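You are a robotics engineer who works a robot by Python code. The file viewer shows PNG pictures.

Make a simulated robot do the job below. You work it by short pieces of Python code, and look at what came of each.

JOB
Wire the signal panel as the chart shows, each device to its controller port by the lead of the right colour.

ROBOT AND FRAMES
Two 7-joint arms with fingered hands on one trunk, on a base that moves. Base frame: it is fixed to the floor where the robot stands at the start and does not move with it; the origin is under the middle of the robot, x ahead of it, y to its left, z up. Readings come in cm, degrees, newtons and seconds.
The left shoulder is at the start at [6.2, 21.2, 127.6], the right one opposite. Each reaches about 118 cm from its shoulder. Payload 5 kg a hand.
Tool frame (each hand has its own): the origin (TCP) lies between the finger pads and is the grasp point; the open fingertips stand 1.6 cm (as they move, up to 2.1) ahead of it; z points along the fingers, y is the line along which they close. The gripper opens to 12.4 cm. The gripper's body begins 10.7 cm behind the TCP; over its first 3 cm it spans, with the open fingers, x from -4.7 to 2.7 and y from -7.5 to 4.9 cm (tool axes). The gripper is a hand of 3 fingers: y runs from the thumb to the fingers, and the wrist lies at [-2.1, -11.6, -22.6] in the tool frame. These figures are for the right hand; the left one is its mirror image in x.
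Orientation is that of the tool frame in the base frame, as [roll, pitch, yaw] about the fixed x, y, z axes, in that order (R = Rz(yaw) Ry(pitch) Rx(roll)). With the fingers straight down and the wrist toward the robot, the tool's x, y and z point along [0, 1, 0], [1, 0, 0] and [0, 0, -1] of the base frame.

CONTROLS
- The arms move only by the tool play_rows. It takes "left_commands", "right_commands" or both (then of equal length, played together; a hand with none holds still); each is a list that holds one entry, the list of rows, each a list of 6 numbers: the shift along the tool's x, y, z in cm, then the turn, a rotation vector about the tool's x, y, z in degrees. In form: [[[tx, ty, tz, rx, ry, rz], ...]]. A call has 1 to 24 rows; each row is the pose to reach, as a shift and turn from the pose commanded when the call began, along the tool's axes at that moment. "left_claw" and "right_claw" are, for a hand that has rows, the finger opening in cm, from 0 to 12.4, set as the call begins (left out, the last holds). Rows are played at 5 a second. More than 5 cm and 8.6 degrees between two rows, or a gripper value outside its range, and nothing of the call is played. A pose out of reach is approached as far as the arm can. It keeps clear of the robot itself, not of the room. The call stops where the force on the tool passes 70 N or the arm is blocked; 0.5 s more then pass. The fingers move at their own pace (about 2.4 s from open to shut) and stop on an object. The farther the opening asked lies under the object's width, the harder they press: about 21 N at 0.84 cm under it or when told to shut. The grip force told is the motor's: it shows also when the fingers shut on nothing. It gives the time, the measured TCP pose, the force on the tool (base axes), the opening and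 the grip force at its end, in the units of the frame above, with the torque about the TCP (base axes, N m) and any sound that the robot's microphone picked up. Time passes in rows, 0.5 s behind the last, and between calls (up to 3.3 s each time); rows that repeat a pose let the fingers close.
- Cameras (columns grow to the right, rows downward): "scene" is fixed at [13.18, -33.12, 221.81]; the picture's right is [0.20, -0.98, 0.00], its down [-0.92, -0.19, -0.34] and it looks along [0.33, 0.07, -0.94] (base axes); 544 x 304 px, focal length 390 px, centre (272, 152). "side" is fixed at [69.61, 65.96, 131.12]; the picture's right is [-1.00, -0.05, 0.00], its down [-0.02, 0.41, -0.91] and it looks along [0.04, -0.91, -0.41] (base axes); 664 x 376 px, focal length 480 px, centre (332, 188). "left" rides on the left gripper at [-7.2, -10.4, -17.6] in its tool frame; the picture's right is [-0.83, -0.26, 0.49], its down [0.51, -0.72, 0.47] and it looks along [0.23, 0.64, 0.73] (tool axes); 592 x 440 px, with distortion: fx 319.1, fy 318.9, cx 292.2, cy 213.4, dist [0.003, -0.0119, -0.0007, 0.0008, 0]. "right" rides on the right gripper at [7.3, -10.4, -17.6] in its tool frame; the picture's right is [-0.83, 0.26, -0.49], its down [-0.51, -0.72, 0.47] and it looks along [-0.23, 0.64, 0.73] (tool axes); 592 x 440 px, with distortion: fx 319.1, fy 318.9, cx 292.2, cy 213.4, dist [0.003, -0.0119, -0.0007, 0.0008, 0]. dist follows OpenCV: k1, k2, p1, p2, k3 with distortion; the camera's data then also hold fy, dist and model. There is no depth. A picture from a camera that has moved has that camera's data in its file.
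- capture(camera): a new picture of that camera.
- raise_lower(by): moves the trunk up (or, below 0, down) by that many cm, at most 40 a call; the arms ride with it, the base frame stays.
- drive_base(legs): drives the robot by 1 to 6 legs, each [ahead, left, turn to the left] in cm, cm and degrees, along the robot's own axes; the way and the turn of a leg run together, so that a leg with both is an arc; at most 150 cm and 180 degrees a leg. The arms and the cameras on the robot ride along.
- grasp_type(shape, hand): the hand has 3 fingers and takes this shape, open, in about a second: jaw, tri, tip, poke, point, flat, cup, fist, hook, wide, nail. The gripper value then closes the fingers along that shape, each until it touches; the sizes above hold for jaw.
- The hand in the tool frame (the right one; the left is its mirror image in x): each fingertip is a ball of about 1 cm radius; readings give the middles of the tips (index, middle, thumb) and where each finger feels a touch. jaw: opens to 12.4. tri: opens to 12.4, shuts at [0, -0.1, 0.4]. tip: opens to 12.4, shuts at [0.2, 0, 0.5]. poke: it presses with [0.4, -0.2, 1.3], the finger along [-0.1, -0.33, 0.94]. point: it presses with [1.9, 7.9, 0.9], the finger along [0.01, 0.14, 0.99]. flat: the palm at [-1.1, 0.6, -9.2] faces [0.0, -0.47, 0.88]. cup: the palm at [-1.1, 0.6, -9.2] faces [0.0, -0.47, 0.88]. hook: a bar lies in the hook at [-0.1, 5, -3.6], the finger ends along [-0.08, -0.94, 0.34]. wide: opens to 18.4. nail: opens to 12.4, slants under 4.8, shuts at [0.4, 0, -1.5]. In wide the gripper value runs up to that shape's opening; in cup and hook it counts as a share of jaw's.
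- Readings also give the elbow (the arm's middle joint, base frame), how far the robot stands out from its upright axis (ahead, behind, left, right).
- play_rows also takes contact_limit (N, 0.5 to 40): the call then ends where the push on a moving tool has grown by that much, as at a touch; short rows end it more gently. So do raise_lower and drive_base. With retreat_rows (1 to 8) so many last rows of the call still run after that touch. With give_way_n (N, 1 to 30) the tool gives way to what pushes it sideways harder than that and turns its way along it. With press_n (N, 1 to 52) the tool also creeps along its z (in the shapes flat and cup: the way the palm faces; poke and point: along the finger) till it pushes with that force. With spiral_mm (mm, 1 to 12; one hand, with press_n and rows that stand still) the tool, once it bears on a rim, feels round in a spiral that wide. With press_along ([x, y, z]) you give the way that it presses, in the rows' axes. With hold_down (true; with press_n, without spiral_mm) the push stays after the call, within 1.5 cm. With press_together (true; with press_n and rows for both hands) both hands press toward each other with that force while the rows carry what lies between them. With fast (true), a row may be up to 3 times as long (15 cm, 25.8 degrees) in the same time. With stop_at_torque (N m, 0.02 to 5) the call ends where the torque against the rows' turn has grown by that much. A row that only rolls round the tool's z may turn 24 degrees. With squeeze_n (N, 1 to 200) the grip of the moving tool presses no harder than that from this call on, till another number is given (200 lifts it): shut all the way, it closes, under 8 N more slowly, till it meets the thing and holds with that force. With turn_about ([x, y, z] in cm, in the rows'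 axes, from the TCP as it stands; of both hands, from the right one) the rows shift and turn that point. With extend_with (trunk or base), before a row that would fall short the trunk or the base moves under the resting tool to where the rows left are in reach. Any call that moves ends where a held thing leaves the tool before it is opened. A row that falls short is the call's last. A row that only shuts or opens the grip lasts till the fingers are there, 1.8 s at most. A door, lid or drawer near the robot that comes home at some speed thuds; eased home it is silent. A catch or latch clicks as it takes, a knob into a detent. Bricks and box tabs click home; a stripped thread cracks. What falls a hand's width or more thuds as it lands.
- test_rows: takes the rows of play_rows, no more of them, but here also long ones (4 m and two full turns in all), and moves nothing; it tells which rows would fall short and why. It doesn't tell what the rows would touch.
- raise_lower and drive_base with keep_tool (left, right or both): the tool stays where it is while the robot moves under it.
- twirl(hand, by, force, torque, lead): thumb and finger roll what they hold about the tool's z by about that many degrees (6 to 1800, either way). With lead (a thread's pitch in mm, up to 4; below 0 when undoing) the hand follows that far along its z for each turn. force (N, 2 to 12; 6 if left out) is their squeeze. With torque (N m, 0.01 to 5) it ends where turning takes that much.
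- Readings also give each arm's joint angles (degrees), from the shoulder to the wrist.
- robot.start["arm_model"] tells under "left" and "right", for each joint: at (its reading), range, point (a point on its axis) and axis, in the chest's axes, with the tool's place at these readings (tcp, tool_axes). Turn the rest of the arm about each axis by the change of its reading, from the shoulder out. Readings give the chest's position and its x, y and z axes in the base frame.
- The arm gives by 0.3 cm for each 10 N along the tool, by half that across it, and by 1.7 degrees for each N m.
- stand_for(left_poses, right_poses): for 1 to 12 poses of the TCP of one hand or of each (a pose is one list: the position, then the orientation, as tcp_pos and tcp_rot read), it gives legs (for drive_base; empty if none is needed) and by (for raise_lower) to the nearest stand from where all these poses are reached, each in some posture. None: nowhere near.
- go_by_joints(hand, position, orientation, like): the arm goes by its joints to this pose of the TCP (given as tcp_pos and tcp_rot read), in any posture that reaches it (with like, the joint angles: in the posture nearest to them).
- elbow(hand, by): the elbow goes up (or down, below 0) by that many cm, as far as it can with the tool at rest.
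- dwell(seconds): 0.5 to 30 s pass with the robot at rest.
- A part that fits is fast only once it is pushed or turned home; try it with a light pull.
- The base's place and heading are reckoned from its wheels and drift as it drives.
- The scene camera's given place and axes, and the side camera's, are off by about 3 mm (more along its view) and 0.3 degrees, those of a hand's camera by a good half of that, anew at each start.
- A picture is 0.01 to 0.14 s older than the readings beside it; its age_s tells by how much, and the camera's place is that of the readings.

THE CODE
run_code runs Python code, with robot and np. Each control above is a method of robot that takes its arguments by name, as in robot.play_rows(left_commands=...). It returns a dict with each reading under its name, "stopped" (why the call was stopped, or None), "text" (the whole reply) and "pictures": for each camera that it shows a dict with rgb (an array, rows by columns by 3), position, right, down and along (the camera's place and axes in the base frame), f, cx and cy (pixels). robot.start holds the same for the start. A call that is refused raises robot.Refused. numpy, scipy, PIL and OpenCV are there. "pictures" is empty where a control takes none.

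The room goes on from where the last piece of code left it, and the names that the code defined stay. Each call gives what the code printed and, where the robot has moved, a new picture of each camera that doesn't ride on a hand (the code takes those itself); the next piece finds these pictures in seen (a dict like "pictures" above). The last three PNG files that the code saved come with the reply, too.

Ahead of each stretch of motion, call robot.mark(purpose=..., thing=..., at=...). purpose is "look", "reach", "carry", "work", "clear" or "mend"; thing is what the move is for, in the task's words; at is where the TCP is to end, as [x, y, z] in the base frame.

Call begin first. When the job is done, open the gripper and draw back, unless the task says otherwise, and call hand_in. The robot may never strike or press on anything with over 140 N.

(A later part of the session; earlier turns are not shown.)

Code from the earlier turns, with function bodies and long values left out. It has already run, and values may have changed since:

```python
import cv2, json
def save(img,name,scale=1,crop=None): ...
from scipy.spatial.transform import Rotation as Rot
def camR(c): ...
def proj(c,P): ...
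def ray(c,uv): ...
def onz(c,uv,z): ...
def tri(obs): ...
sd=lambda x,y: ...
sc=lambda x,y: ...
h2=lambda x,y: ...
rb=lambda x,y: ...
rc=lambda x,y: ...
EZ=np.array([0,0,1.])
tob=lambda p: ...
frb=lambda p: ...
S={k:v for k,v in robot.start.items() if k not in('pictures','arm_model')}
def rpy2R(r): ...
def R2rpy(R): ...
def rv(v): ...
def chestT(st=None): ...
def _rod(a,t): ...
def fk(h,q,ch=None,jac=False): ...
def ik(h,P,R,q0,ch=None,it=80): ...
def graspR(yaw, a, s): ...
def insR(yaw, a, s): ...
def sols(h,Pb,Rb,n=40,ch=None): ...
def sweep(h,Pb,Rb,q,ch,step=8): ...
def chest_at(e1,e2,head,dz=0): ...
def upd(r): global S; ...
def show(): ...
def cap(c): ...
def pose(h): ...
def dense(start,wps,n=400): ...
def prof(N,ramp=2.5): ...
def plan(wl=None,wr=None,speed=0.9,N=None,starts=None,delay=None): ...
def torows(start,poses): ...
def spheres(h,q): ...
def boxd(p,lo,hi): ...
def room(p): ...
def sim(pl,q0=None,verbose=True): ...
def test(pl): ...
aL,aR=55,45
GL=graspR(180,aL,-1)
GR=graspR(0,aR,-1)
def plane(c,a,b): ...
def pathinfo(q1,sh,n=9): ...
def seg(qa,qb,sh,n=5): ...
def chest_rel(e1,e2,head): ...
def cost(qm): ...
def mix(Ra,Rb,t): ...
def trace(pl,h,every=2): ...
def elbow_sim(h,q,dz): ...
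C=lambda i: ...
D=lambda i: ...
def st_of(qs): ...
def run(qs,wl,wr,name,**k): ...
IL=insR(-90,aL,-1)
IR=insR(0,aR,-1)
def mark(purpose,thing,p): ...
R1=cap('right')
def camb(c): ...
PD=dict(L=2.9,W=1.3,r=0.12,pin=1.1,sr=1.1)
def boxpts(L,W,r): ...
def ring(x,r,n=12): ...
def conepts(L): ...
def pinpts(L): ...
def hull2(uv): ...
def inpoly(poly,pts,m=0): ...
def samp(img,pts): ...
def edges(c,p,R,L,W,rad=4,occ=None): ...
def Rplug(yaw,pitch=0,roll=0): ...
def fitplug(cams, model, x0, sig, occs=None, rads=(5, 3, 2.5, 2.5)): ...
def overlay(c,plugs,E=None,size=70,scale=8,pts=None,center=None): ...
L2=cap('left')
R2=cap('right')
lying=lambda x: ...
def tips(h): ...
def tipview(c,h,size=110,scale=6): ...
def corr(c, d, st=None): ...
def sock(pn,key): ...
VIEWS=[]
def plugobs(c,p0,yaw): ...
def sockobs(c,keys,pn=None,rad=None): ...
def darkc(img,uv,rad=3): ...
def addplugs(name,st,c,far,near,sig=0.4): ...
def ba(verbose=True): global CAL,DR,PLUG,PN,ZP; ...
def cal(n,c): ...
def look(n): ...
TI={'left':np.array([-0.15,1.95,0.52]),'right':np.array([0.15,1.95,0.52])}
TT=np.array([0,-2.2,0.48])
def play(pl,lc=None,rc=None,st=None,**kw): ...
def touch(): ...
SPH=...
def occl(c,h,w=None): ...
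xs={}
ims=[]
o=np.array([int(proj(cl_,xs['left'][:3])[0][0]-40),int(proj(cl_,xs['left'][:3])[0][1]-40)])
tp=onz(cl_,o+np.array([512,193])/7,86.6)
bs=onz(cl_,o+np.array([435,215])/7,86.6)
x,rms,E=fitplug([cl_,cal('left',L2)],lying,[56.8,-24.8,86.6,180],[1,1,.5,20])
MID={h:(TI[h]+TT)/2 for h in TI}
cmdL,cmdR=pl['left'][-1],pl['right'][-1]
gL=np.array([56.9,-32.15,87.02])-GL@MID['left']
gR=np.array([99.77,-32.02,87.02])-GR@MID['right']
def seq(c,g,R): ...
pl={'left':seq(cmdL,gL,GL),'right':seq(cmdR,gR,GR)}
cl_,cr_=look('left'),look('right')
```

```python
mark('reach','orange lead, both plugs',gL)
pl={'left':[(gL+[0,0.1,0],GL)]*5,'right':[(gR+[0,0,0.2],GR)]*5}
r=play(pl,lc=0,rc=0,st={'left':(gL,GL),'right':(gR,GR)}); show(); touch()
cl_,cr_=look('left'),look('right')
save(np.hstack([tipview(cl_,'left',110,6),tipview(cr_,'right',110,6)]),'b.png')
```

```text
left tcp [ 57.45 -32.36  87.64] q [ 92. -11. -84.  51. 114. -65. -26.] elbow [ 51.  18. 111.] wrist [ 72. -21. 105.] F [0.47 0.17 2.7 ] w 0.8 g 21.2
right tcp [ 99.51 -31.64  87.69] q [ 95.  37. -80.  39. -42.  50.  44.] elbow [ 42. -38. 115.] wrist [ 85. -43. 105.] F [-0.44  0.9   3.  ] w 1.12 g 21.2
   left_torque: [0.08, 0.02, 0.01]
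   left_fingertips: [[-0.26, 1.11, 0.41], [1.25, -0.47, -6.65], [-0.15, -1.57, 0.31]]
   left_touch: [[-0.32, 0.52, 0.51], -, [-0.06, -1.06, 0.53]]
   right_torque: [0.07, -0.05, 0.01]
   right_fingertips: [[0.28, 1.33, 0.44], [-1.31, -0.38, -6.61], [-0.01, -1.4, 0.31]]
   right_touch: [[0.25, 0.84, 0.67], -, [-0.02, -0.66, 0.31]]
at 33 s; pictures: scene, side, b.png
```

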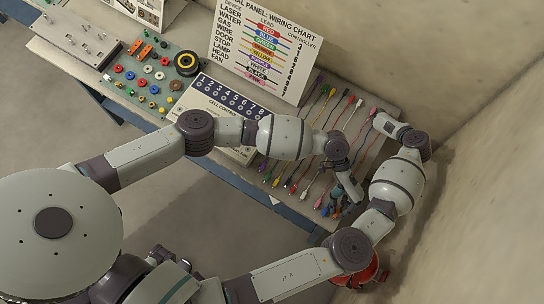

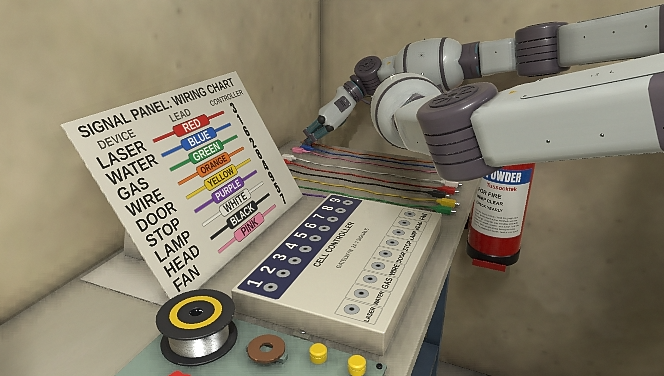

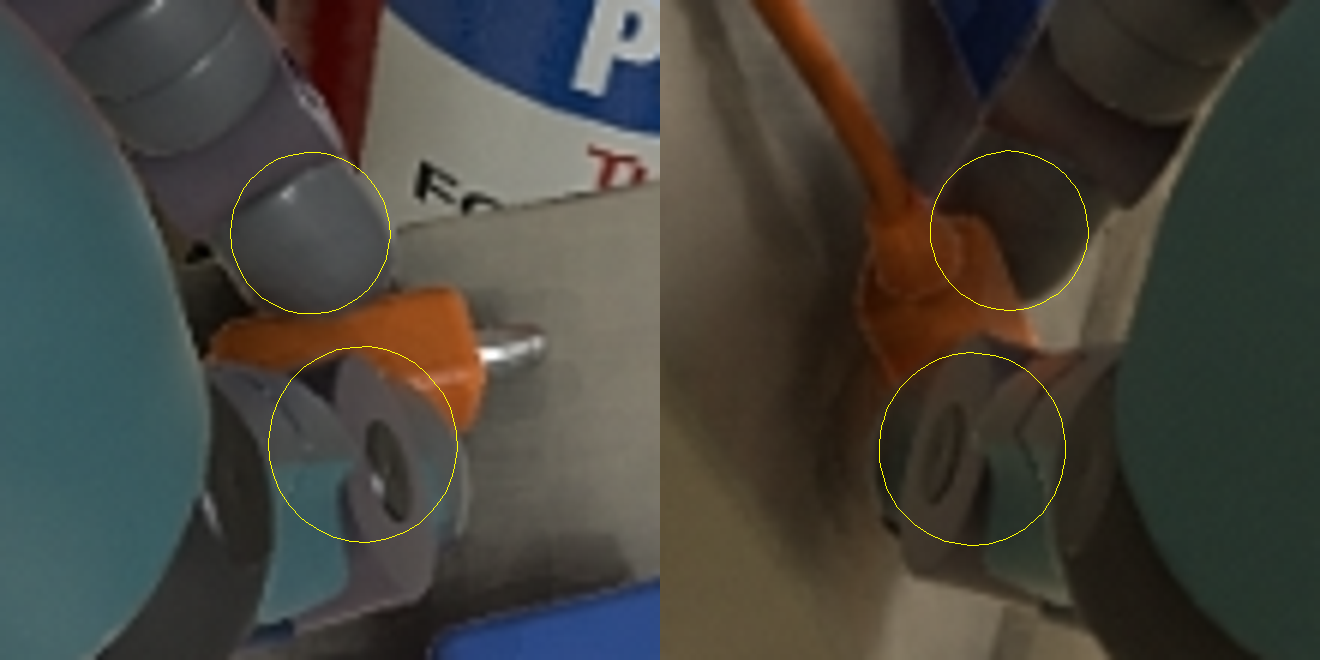

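```python
mark('carry','orange lead',D(4)+[0,0,3])
pl_,pr_=pose('left')[0],pose('right')[0]
pl=plan([(pl_+[0,0,1.5],GL),(pl_+[1,0.5,6],GL)],[(pr_+[0,0,1.5],GR),(pr_+[-1.5,0.5,6],GR)],N=7)
r=play(pl); show(); touch()
cl_,cr_=look('left'),look('right')
save(np.hstack([tipview(cl_,'left',110,6),tipview(cr_,'right',110,6)]),'b.png'); save(cr_['rgb'],'c.png',1.5)
```

```text
left tcp [ 58.24 -31.75  93.34] q [ 97.  -9. -85.  54. 118. -66. -23.] elbow [ 53.  19. 114.] wrist [ 73. -20. 111.] F [-0.87 -0.53 -0.6 ] w 0.82 g 10.0
right tcp [ 97.98 -31.37  93.34] q [ 99.  43. -83.  50. -45.  48.  53.] elbow [ 40. -42. 118.] wrist [ 84. -43. 111.] F [ 0.08  0.67 -0.2 ] w 1.08 g 10.1
   left_torque: [0.02, -0.01, 0.02]
   left_fingertips: [[-0.26, 1.3, 0.51], [1.32, -0.21, -7.25], [-0.14, -1.67, 0.21]]
   left_touch: [[-0.29, 0.42, 0.48], -, [-0.19, -0.92, 0.4]]
   right_torque: [0.0, -0.01, 0.01]
   right_fingertips: [[0.28, 1.33, 0.44], [-1.33, -0.26, -7.18], [-0.01, -1.54, 0.33]]
   right_touch: [[0.19, 0.69, 0.48], -, [0.07, -0.69, 0.41]]
at 36 s; pictures: scene, side, b.png, c.png
```

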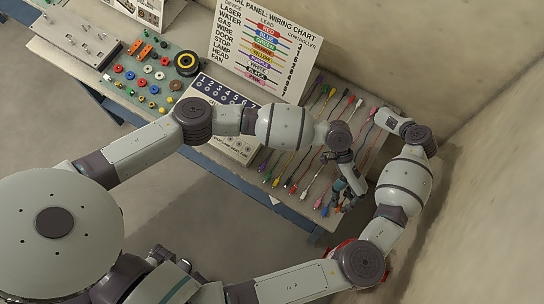

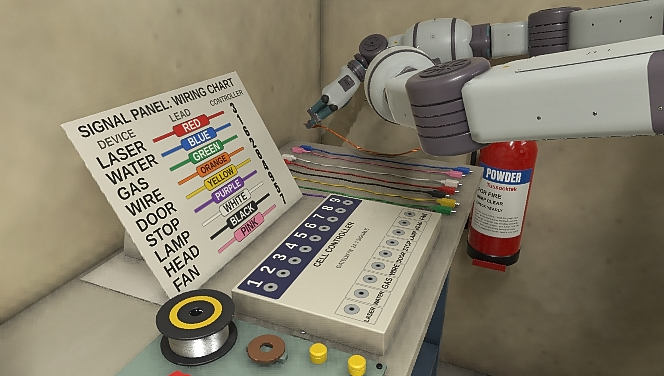

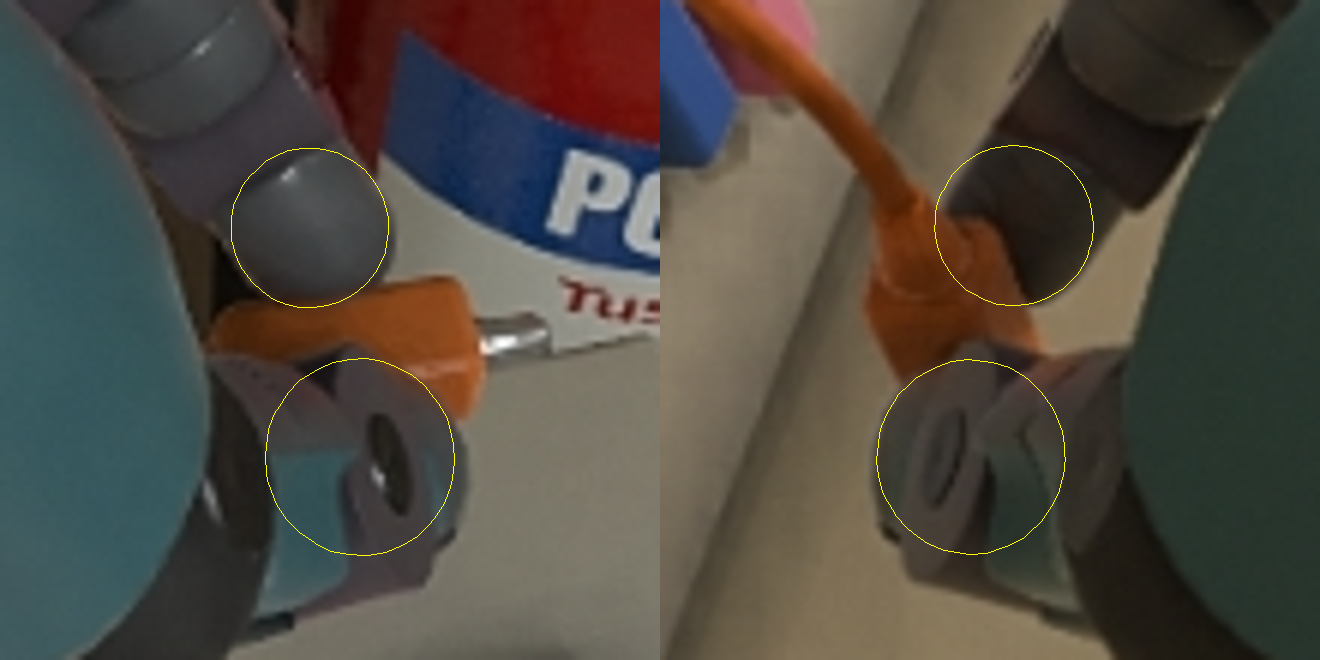

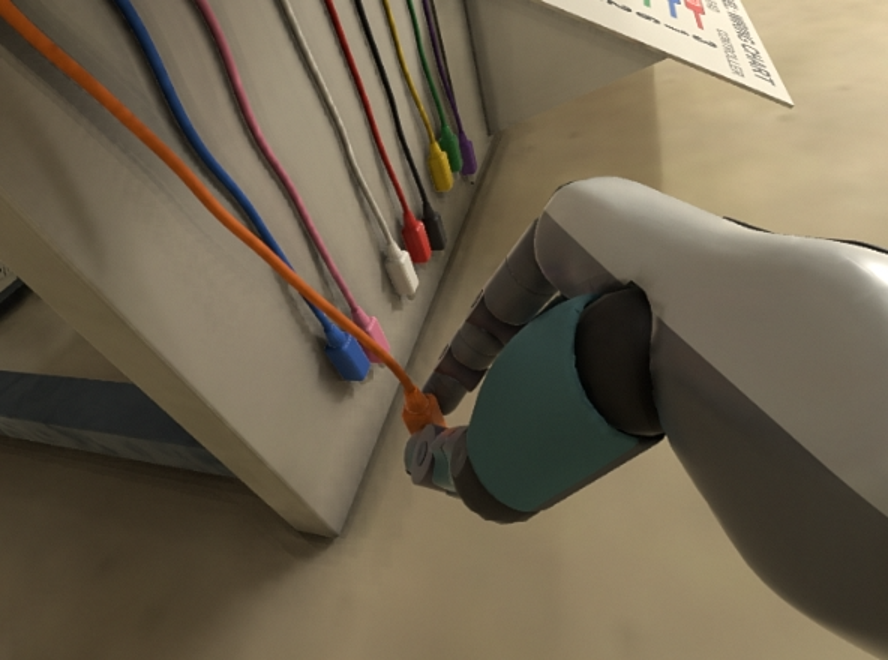

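```python
def C(i): return sock(PN,('c',i))
def D(i): return sock(PN,('d',i))
def cordinfo(pl):
    N=len(next(iter(pl.values()))); o=[]
    for i in range(N):
        e=[]
        for h,a in(('left',aL),('right',aR)):
            p,R=pl[h][i] if h in pl else pose(h); u=R@np.array([-np.sin(np.radians(a)),0,np.cos(np.radians(a))]); e.append(p-u*3.5)
        d=np.linalg.norm(e[0]-e[1]); Lc=36.5; dh=np.linalg.norm((e[0]-e[1])[:2])
        sag=0.5*np.sqrt(max(Lc**2-dh**2,0))*0.92; o.append((round(d),round((e[0][2]+e[1][2])/2-sag)))
    print('  gap,low',o[::2])
wl=[([61,-20,103],mix(GL,IL,.15)),([65,10,111],mix(GL,IL,.55)),([66,36,114],mix(GL,IL,.9)),([66,47,114],IL)]
wr=[([94,-24,101],mix(GR,IR,.08)),([87,-6,108],mix(GR,IR,.45)),([77,18,105],mix(GR,IR,.88)),(C(2)+[0,0,6.5],IR)]
pl=plan(wl,wr,speed=0.85); sim(pl); cordinfo(pl); trace(pl,'right',3); trace(pl,'left',3); test(pl)
```

```text
rows 23 {('right', 'wall'): (2.7, 'upper', 4), 'arms': (5.1, 'hand', 'fore', 0)}
  left [111.  96. -85. 127. 105. -29. -83.] elbow [ 10.  81. 128.]
  right [ 131.    9. -132.  103.   11.  -29.  172.] elbow [ 52. -17. 139.]
  gap,low [(32, 86), (28, 89), (24, 92), (21, 94), (19, 96), (17, 96), (17, 97), (17, 98), (17, 97), (18, 96), (22, 94), (24, 93)]
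    0 [ 98. -31.  94.] [100.  44. -84.  53. -46.  46.  56.] [ 40. -42. 119.] 
    3 [ 94. -23. 102.] [109.  50. -92.  72. -52.  38.  83.] [ 37. -46. 124.] 
    6 [ 90. -14. 106.] [ 119.   49. -102.   83.  -57.   30.  118.] [ 37. -45. 130.] 
    9 [ 87.  -6. 108.] [ 129.   46. -114.   90.  -60.   22.  151.] [ 39. -43. 135.] 
    12 [ 83.   3. 108.] [ 143.   35. -137.   97.  -43.    4.  170.] [ 41. -37. 145.] 
    15 [ 79.  12. 106.] [ 147.   25. -143.  104.  -15.   -8.  172.] [ 44. -30. 149.] 
    18 [ 75.  23. 103.] [ 142.   16. -138.  106.    5.  -20.  172.] [ 48. -23. 146.] 
    21 [73. 32. 97.] [ 132.   10. -132.  103.   10.  -28.  172.] [ 52. -18. 140.] 
    22 [73. 33. 96.] [ 131.    9. -132.  103.   11.  -29.  172.] [ 52. -17. 139.] 
    0 [ 58. -31.  94.] [ 98.  -7. -85.  57. 118. -65. -22.] [ 53.  20. 115.] 
    3 [ 60. -23. 101.] [105.   5. -85.  75. 114. -63. -16.] [ 56.  30. 120.] 
    6 [ 62. -12. 106.] [111.  19. -85.  92. 107. -60. -14.] [ 56.  42. 125.] 
    9 [ 64.  -0. 109.] [115.  33. -85. 106.  99. -58. -15.] [ 52.  53. 128.] 
    12 [ 65.  11. 111.] [116.  49. -85. 118.  91. -56. -21.] [ 45.  64. 129.] 
    15 [ 66.  23. 113.] [116.  66. -83. 127.  85. -50. -32.] [ 34.  73. 128.] 
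    18 [ 66.  35. 114.] [113.  83. -83. 131.  87. -39. -51.] [ 21.  79. 128.] 
    21 [ 66.  46. 114.] [111.  95. -85. 128. 103. -30. -80.] [ 11.  81. 128.] 
    22 [ 66.  47. 114.] [111.  96. -85. 127. 105. -29. -83.] [ 10.  81. 128.] 
every row is in reach
at 36 s; pictures: scene, side
```

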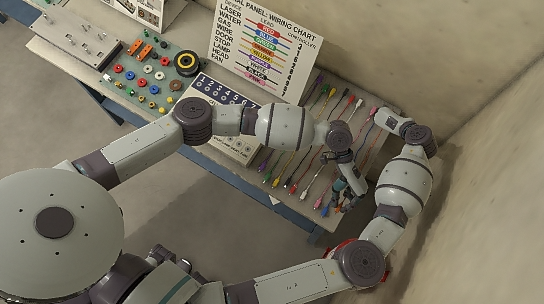

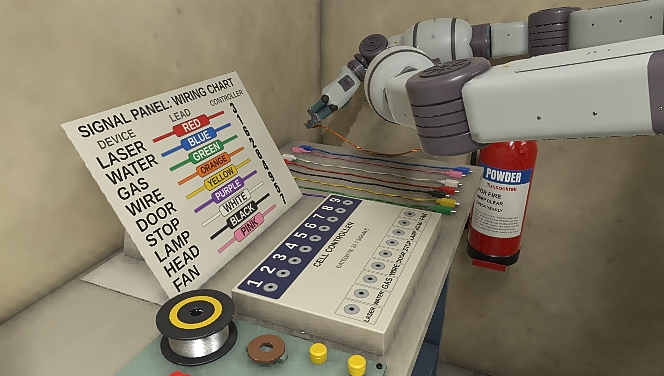

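```python
IR=insR(15,aR,-1)
wl=[([61,-19,102],mix(GL,IL,.15)),([65,10,111],mix(GL,IL,.55)),([66,36,114],mix(GL,IL,.9)),([66,47,114],IL)]
wr=[([97.5,-22,98],mix(GR,IR,.08)),([91,-9,104],mix(GR,IR,.42)),([78,16,105],mix(GR,IR,.88)),(C(2)+[0,0,6.5],IR)]
pl=plan(wl,wr,speed=0.85); sim(pl); cordinfo(pl); trace(pl,'right',3); test(pl)
print(min(room(p)['chart'] for p,R in pl['right']))
```

```text
rows 22 {('right', 'wall'): (5.7, 'fore', 0), 'arms': (4.6, 'hand', 'fore', 1)}
  left [111.  96. -85. 127. 105. -29. -83.] elbow [ 10.  81. 128.]
  right [ 129.   11. -131.   96.   -2.  -11.  172.] elbow [ 52. -19. 137.]
  gap,low [(32, 86), (31, 89), (28, 92), (25, 93), (22, 95), (20, 96), (19, 96), (18, 97), (17, 97), (20, 96), (23, 94)]
    0 [ 98. -30.  94.] [100.  43. -84.  52. -46.  47.  56.] [ 40. -42. 119.] 
    3 [ 97. -20.  99.] [108.  43. -92.  64. -51.  39.  82.] [ 41. -42. 123.] 
    6 [ 93. -13. 103.] [ 116.   43. -100.   72.  -51.   36.  112.] [ 41. -42. 128.] 
    9 [ 89.  -5. 104.] [ 122.   41. -108.   80.  -50.   31.  140.] [ 42. -41. 131.] 
    12 [ 84.   4. 105.] [ 129.   38. -119.   89.  -47.   21.  168.] [ 43. -39. 136.] 
    15 [ 78.  15. 105.] [ 138.   27. -133.   97.  -20.    5.  172.] [ 45. -31. 143.] 
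    18 [ 75.  27. 101.] [ 135.   17. -133.   99.   -5.   -6.  172.] [ 49. -24. 141.] 
    21 [73. 33. 96.] [ 129.   11. -131.   96.   -2.  -11.  172.] [ 52. -19. 137.] 
every row is in reach
7.902365943847333
at 36 s; pictures: scene, side
```

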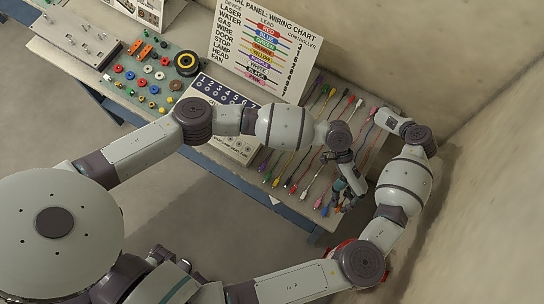

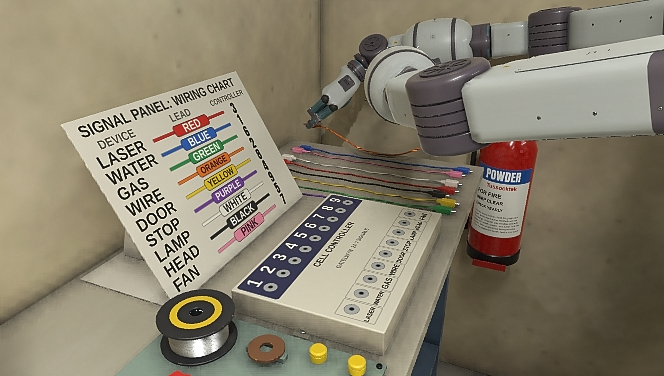

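```python
IR=insR(0,aR,-1)
wr=[([97.5,-22,98],mix(GR,IR,.06)),([91,-9,104],mix(GR,IR,.35)),([78,16,104],mix(GR,IR,.8)),(C(2)+[0,0,6.5],IR)]
pl=plan(wl,wr,speed=0.85); sim(pl); test(pl)
mark('carry','orange lead to port 2',C(2)+[0,0,6.5])
r=play(pl); show(); touch()
cl_,cr_,cs_=look('left'),look('right'),look('side')
save(cl_['rgb'],'a.png',2); save(cr_['rgb'],'b.png',2); save(cs_['rgb'],'c.png',2)
```

```text
rows 22 {('right', 'wall'): (5.6, 'fore', 0), 'arms': (4.6, 'hand', 'fore', 1)}
  left [111.  96. -85. 127. 105. -29. -83.] elbow [ 10.  81. 128.]
  right [ 131.    9. -132.  103.   11.  -29.  172.] elbow [ 52. -17. 139.]
every row is in reach
left tcp [ 66.03  46.96 114.15] q [111.  96. -85. 127. 104. -30. -82.] elbow [ 11.  81. 128.] wrist [ 49.  58. 129.] F [-0.21  0.56 -0.3 ] w 0.74 g 10.0
right tcp [73.31 33.32 96.29] q [ 118.   17. -116.  102.   24.  -34.  143.] elbow [ 52. -23. 129.] wrist [ 62.  16. 111.] F [0.17 0.7  0.1 ] w 0.99 g 9.6
   left_torque: [-0.03, 0.0, 0.0]
   left_fingertips: [[-0.26, 1.3, 0.51], [1.32, -0.21, -7.25], [-0.34, -1.74, 0.38]]
   left_touch: [[-0.29, 0.5, 0.49], -, [-0.38, -0.88, 0.43]]
   right_torque: [0.0, 0.0, -0.02]
   right_fingertips: [[0.28, 1.28, 0.45], [-1.33, -0.26, -7.18], [0.17, -1.62, 0.41]]
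   right_touch: [[0.32, 0.59, 0.56], -, [0.21, -0.8, 0.41]]
at 41 s; pictures: scene, side, a.png, b.png, c.png
```

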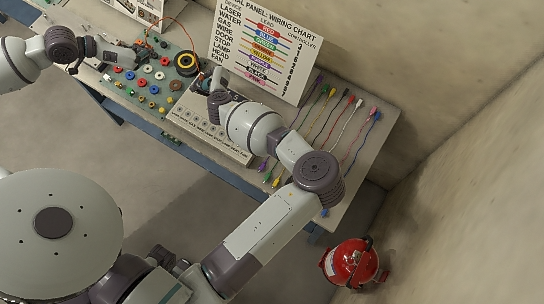

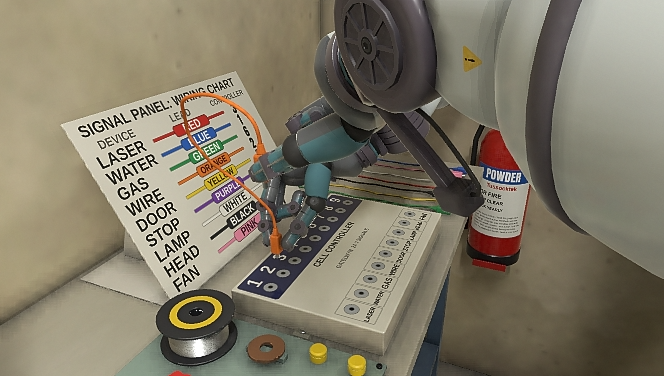

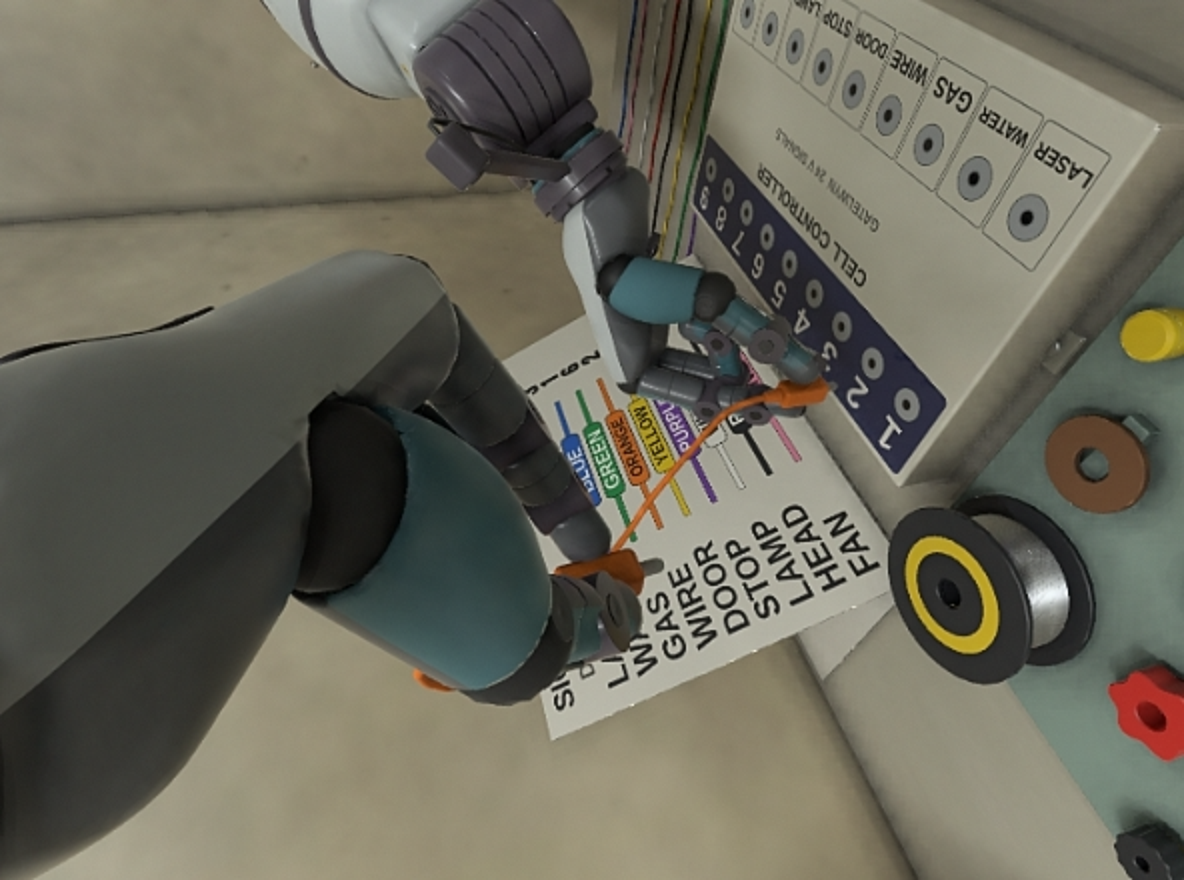

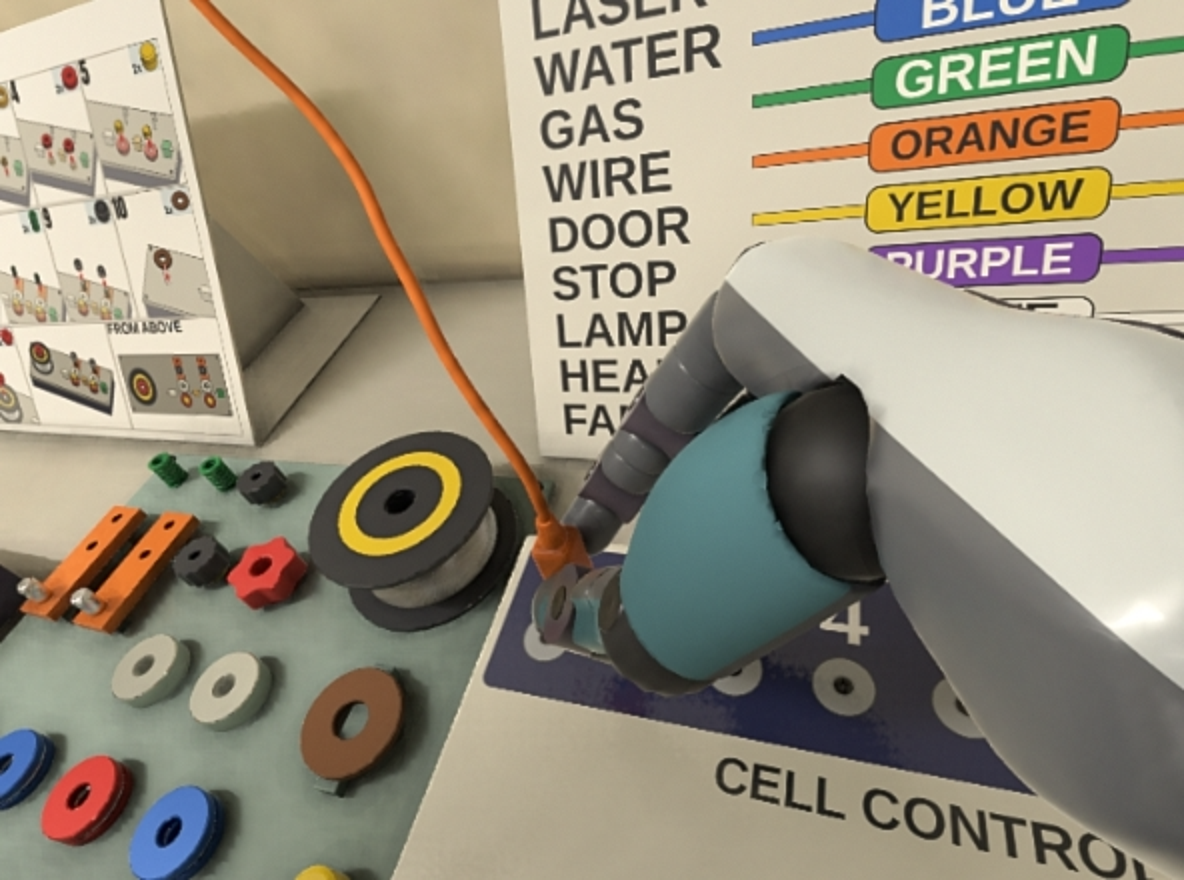

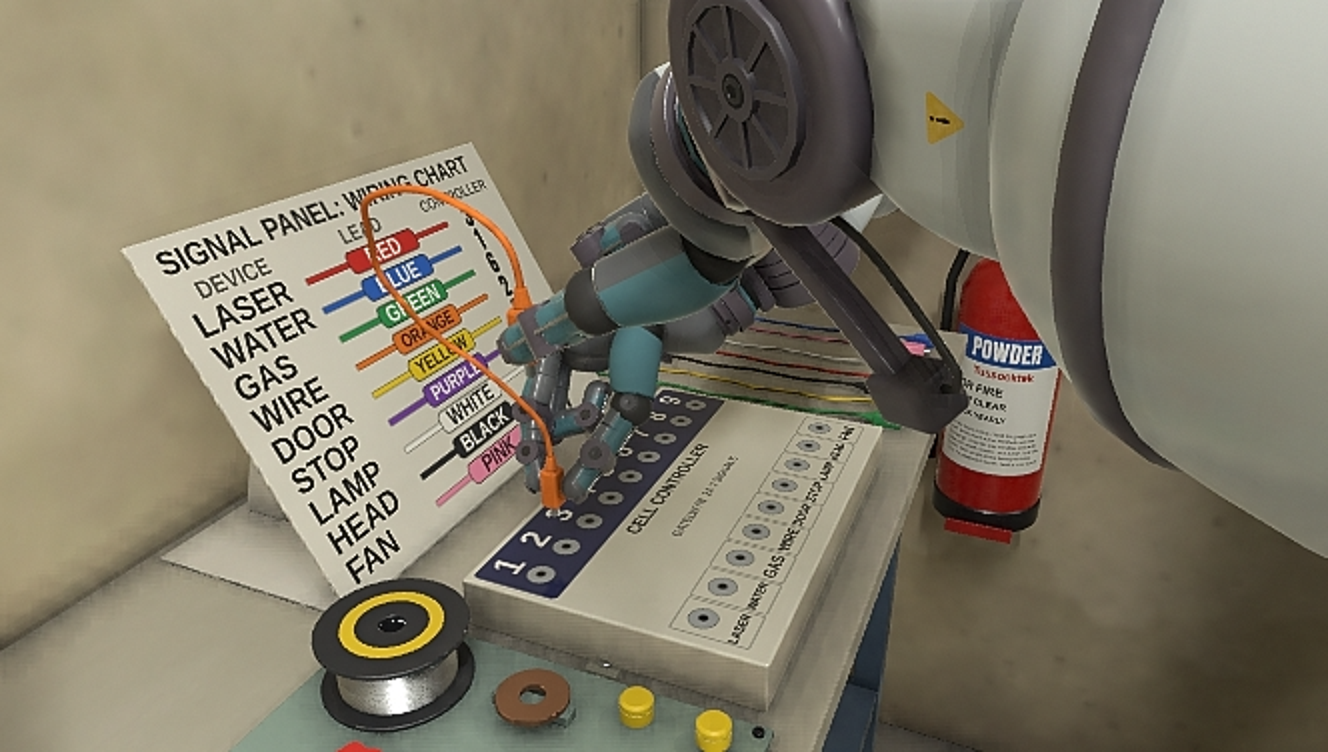

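```python
raw={n:cap(n) for n in('left','right','side')}
def addsock(n,c_raw,keys,sig=0.3,show_=False):
    c=camb(c_raw); cc=cal(n,c_raw); o=sockobs(cc,keys,PN); dv={k:(o[k]-proj(cc,sock(PN,k))[0]) for k in o}
    print(n,{k[0]+str(k[1]):v.round(1).tolist() for k,v in dv.items()})
    VIEWS.append((n,1 if n in('left','right') else 0,c,o,sig))
addsock('left',raw['left'],[('d',i) for i in range(1,8)]+[('c',i) for i in range(1,7)])
addsock('right',raw['right'],[('c',4)],0.6)
ba()
PIN={'left':np.array([-np.sin(np.radians(aL)),0,np.cos(np.radians(aL))]),'right':np.array([-np.sin(np.radians(aR)),0,np.cos(np.radians(aR))])}
def inhand_model(h):
    p,R=pose(h); u=PIN[h]; Rn=np.stack([u,[0,1,0],np.cross(u,[0,1,0])],1)
    return lambda x:(p+R@(Rn@x[:3]),R@Rn@rv(x[3:6]),PD['L'],PD['W'])
cams={n:cal(n,raw[n]) for n in raw}
m=inhand_model('right'); u=PIN['right']; Rn=np.stack([u,[0,1,0],np.cross(u,[0,1,0])],1)
x0=np.r_[Rn.T@(GR.T@(np.array([100.0,-31.7,86.65])-np.array([99.51,-31.64,87.69]))),0,0,0]; print(x0)
cl=[cams['right'],cams['left'],cams['side']]
x,rms,E=fitplug(cl,m,x0,[.3,.3,.3,8,8,8],{i:occl(c,'right',0.9) if i==0 else None for i,c in enumerate(cl)}); print(x,rms)
xR=x; p,R=m(x)[:2]; print('axis',R[:,0],'tip',p+R[:,0]*(PD['L']/2+1.0),'sock',C(2))
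save(np.hstack([overlay(c,[(p,R)],e,s,k) for c,e,s,k in zip(cl,E,(72,48,48),(6,9,9))]),'a.png')
```

```text
left {'d1': [-4.6, 2.1], 'd2': [-4.1, 1.9], 'd3': [-3.7, 1.7], 'd4': [-3.5, 1.5], 'd5': [-3.1, 1.3], 'd6': [-3.0, 1.2], 'd7': [-2.8, 1.1], 'c1': [-3.5, 0.8], 'c2': [-3.3, 0.7], 'c3': [-3.0, 0.7], 'c4': [-2.8, 0.7], 'c5': [-2.6, 0.7], 'c6': [-2.6, 0.6]}
right {'c4': [2.9, -3.0]}
rms 0.6 {'left': array([ 0.15, -0.28,  0.06,  0.08,  0.12,  0.09]), 'right': array([-0.06,  0.07,  0.09,  0.05, -0.03,  0.06]), 'side': array([-0.31,  0.01, -0.08, -0.01,  0.02, -0.1 ]), 'scene': array([-0.06, -0.02, -0.11,  0.11, -0.07,  0.09])} drift [-0.09 -0.26 -0.23] 
panel [66.974, 21.546, 89.925, -0.418, 3.793, 12.485] [0.05 0.06 0.1  0.11 0.01 0.02] zplug 86.53 0.08
[ 0.49 -0.06 -1.04  0.    0.    0.  ]
[ 0.44  0.08 -0.94 -0.07 -0.12  0.13] 0.2774149321102186
axis [ 0.01 -0.01 -1.  ] tip [73.41 34.25 93.43] sock [73.3  32.88 89.93]
at 41 s; pictures: a.png
```

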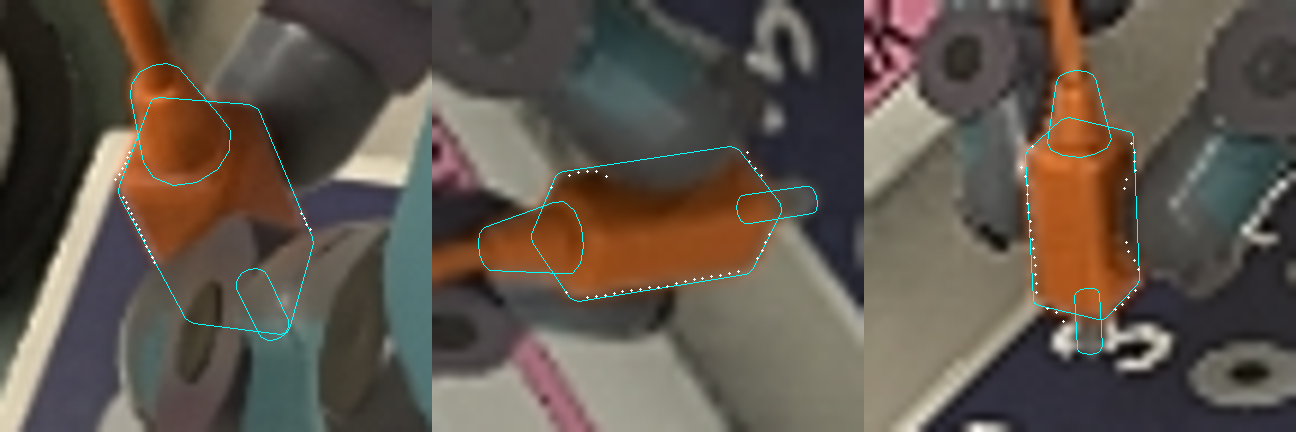

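```python
PD['pin']=1.0
def RN(h): u=PIN[h]; return np.stack([u,[0,1,0],np.cross(u,[0,1,0])],1)
def tooltip(h,x):
    Rn=RN(h); ax=(Rn@rv(x[3:6]))[:,0]; return Rn@x[:3]+ax*(PD['L']/2+PD['pin']),ax
def aim(h,x,tip,Rbase):
    t,ax=tooltip(h,x); a=Rbase@ax; k=np.cross(a,-EZ); s=np.linalg.norm(k)
    R=(Rot.from_rotvec(k/s*np.arcsin(s)).as_matrix() if s>1e-6 else np.eye(3))@Rbase
    return np.asarray(tip)-R@t,R
def check(h,x,key,sig=(.15,.15,.15,3,3,3),use=('left','right','side'),name='a.png',w=0.9):
    raw={n:cap(n) for n in use}; cl=[cal(n,raw[n]) for n in use]; m=inhand_model(h)
    x,rms,E=fitplug(cl,m,x,sig,{i:occl(c,h,w) for i,(c,n) in enumerate(zip(cl,use)) if n==h},rads=(4,2.5,2))
    p,R=m(x)[:2]; tip=p+R[:,0]*(PD['L']/2+PD['pin']); print(h,'x',x,'rms',round(rms,2),'n',[len(e[0]) for e in E],'axis',R[:,0],'tip-sock',tip-sock(PN,key))
    ims=[]
    for c,e in zip(cl,E):
        d=np.linalg.norm(p-c['position'])/c['f']; k=int(np.clip(round(432/(7/d)),4,12)); im=overlay(c,[(p,R)],e,432//k,k,pts=[sock(PN,key)],center=(p+tip)/2); ims.append(cv2.resize(im,(432,432)))
    save(np.hstack(ims),name); return x,raw
tg=aim('right',xR,C(2)+[0,0,0.5],IR)
mark('carry','orange plug to port 2',tg[0])
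pl=plan(None,[(tg[0]+[0,0,1.2],tg[1]),tg],N=5); r=play(pl); show()
xR,raw=check('right',xR,('c',2))
save(raw['left']['rgb'],'b.png',5,(330,90,560,260))
```

```text
left tcp [ 66.04  46.95 114.15] q [111.  96. -85. 127. 104. -30. -82.] elbow [ 10.  81. 128.] wrist [ 49.  58. 129.] F [ 0.54 -0.02 -0.5 ] w 0.93 g 10.1
right tcp [73.25 31.76 92.99] q [ 115.   18. -116.  102.   20.  -33.  143.] elbow [ 51. -24. 127.] wrist [ 62.  14. 107.] F [ 0.09 -0.82 -0.5 ] w 1.01 g 9.5
right x [ 0.35  0.07 -0.91 -0.16 -0.09  0.1 ] rms 0.29 n [32, 20, 30] axis [ 0.  0. -1.] tip-sock [ 0.03 -0.2   0.3 ]
at 42 s; pictures: scene, side, a.png, b.png
```

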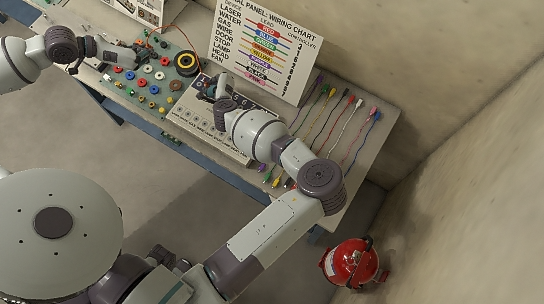

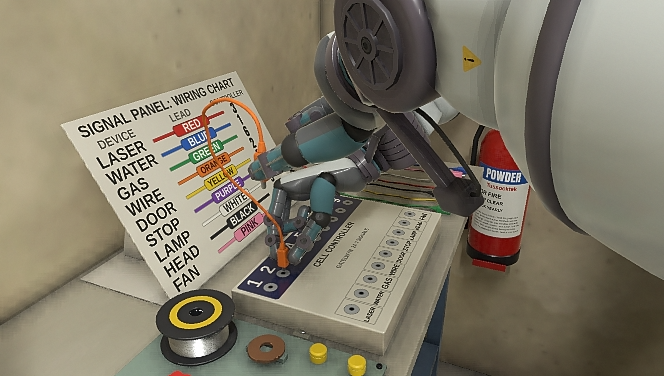

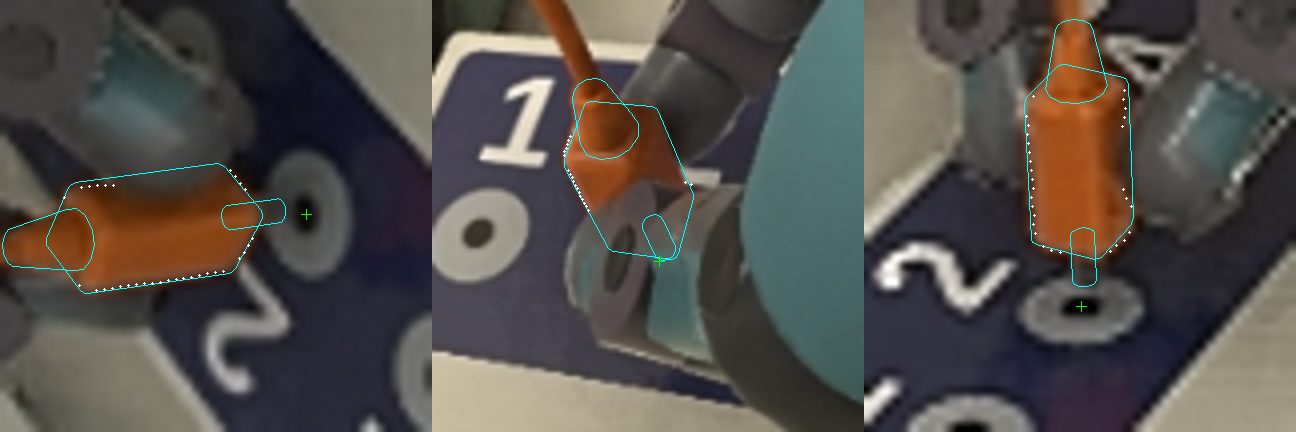

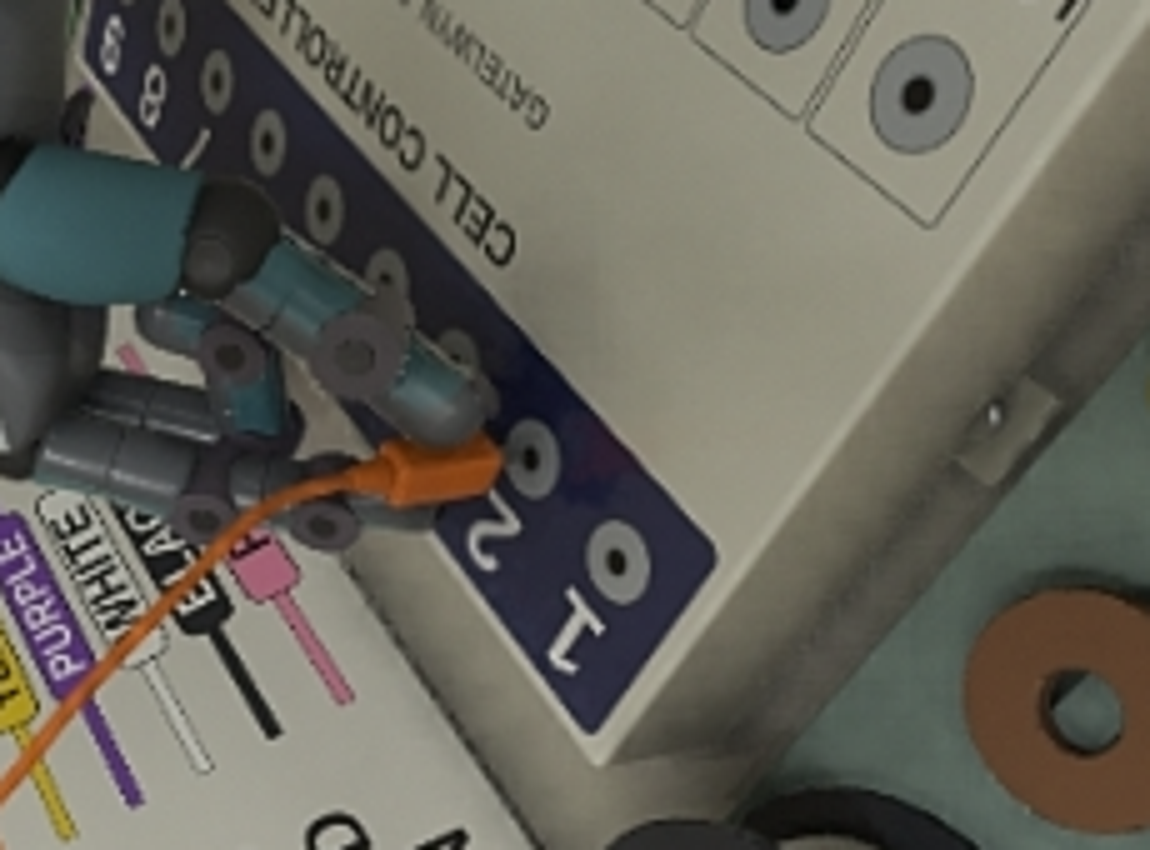

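```python
def insert(h,x,key,force=14,spiral=3,n=3,off=(0,0)):
    p,R=pose(h); t,ax=tooltip(h,x); tip=p+R@t; d=sock(PN,key)-tip; d[2]=0; d[:2]+=off
    rows=[[float(v) for v in np.r_[R.T@d,0,0,0]]]*n
    for k in('left','right'): S.pop(k+'_touch',None)
    r=upd(robot.play_rows(**{h+'_commands':[rows]},press_n=force,press_along=[float(v) for v in R.T@(-EZ)],spiral_mm=spiral))
    print([l for l in r['text'].split('\n') if 'joints allow' not in l and not any(l.startswith(k) for k in ('left_','right_','trunk travel','robot x','stands out','chest '))],r['stopped'])
    p,R=pose(h); print('tip-sock',p+R@t-sock(PN,key),'F',tob(S[h+'_wrist_force']),'g',S[h+'_finger_force']); return r
mark('work','orange plug into port 2',pose('right')[0]-[0,0,1.3])
r=insert('right',xR,('c',2)); touch()
xR2,raw=check('right',xR,('c',2),sig=(.3,.2,.3,8,8,8))
save(raw['left']['rgb'],'b.png',5,(330,90,560,260))
```

```text
['time_s: 47.1', 'the right tool went since the first touch: [-0.04, -0.04, -0.7]', 'heard: snap', 'stopped in row 3 (right hand): it sank and bears again, or is held from two sides; the commanded pose is now the measured one'] stopped in row 3 (right hand): it sank and bears again, or is held from two sides; the commanded pose is now the measured one
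tip-sock [-0.07 -0.19 -0.99] F [-0.69  1.02  2.8 ] g 20.7
   left_torque: [0.02, 0.0, -0.01]
   left_fingertips: [[-0.26, 1.3, 0.51], [1.32, -0.21, -7.25], [-0.09, -1.65, 0.34]]
   left_touch: [[-0.41, 0.5, 0.46], -, [-0.14, -0.91, 0.41]]
   right_torque: [0.03, 0.02, 0.0]
   right_fingertips: [[0.46, 1.31, 0.43], [-1.28, -0.28, -7.13], [0.15, -1.39, 0.22]]
   right_touch: [[0.36, 0.72, 0.34], -, [0.22, -0.68, 0.35]]
right x [ 0.25  0.13 -1.03 -7.8  -1.82  1.73] rms 0.2 n [33, 19, 28] axis [ 0.03  0.   -1.  ] tip-sock [ 0.07 -0.15 -0.88]
at 47 s; pictures: scene, side, a.png, b.png
```

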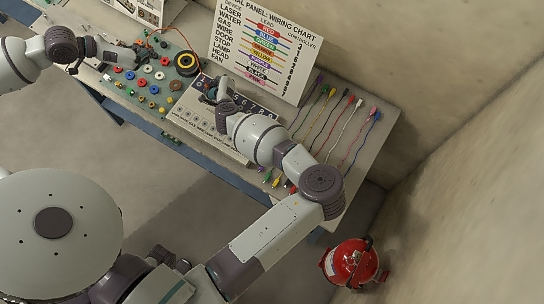

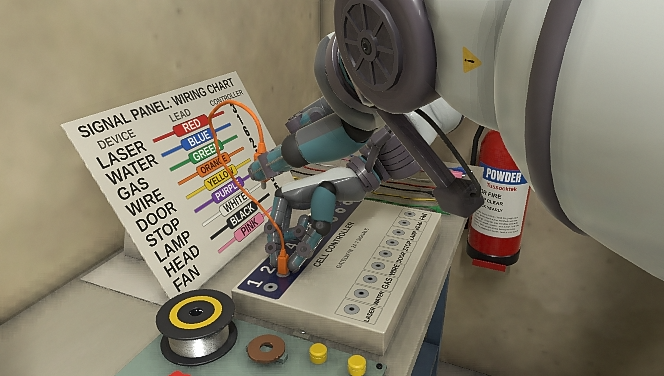

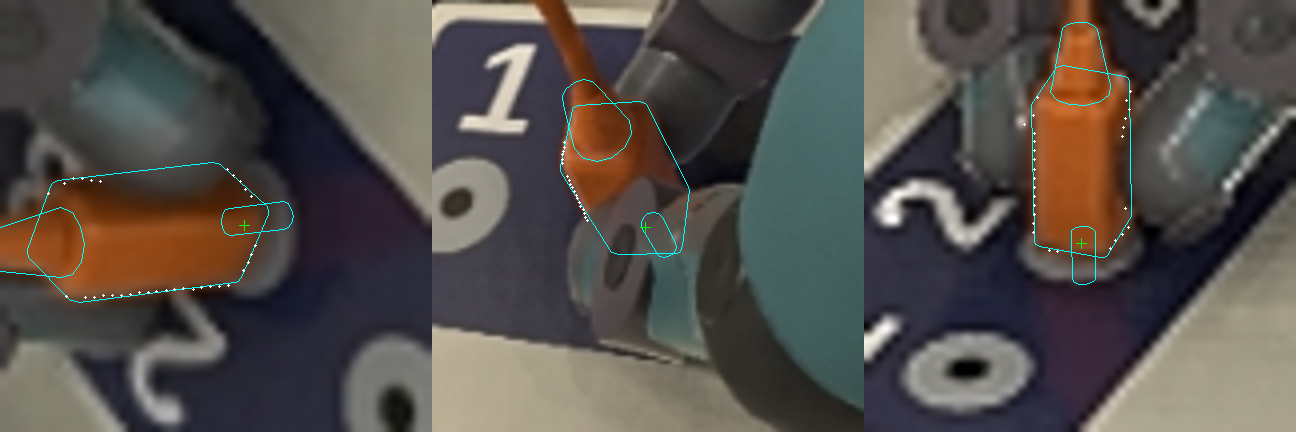

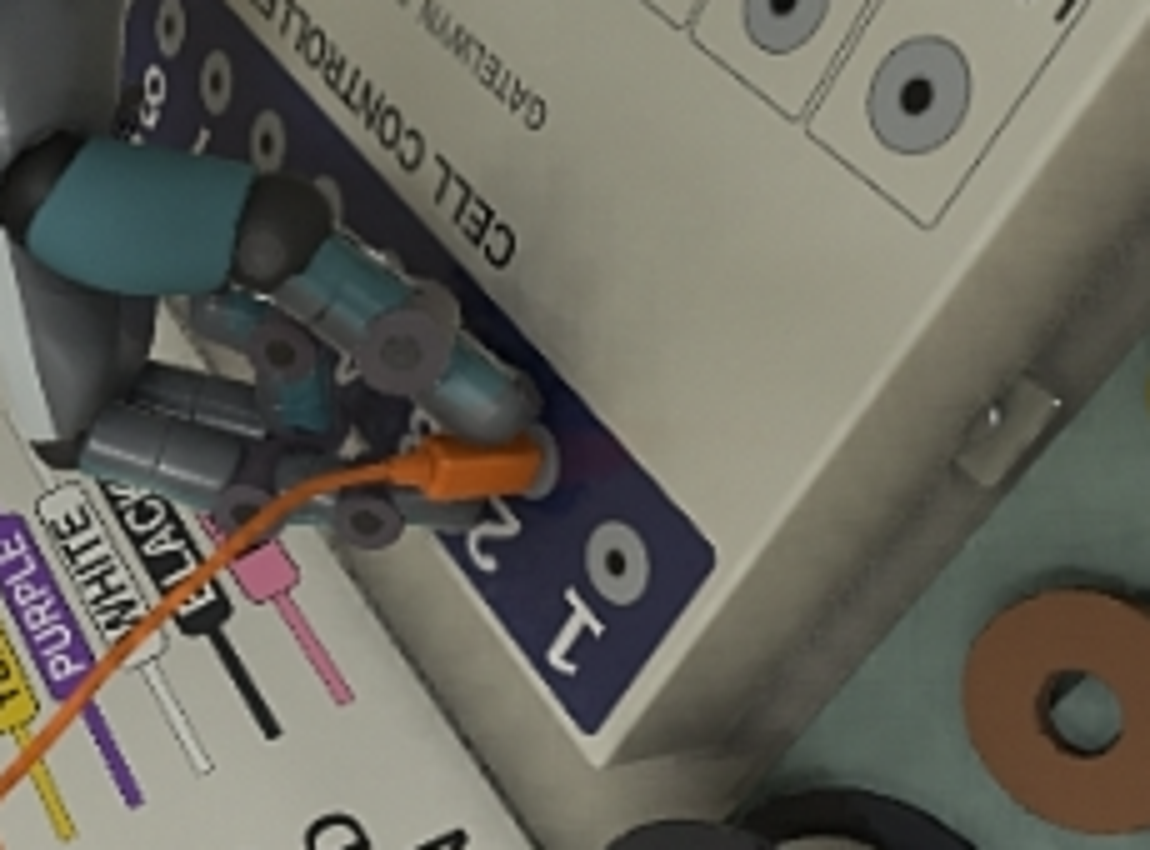

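```python
def occl(c,h,w=None):
    p,R=pose(h); w=S[h+'_gripper_width'] if w is None else w; dy=(w-2.2)/2
    t=TT-[0,dy,0]; i=TI[h]+[0,dy,0]
    f=lambda L_:hull2(proj(c,np.vstack([p+R@a+SPH*r for a,r in L_])))
    return [f([(t,0.98),(t+[0,-1.2,-1.8],1.2),(t+[0,-2.6,-5],1.3)]),f([(i,0.85),(i+[0,1.0,-2.5],1.0)]),f([(np.array([0,-3.8,-6.5]),1.6),(np.array([0,-3.2,-10]),2.1)])]
Rn=RN('left'); x0=np.r_[Rn.T@(GL.T@(np.array([56.66,-31.95,86.65])-np.array([57.45,-32.36,87.64]))),0,0,0]; print(x0)
xL,raw=check('left',x0,('d',4),sig=(.3,.15,.3,5,5,5),use=('left','side'))
```

```text
[ 0.79 -0.41 -0.99  0.    0.    0.  ]
left x [ 0.96  0.07 -1.43  7.69 -3.78 -4.63] rms 0.36 n [32, 32] axis [-0.06  0.09 -0.99] tip-sock [ 6.52 21.71 20.85]
at 47 s; pictures: a.png
```

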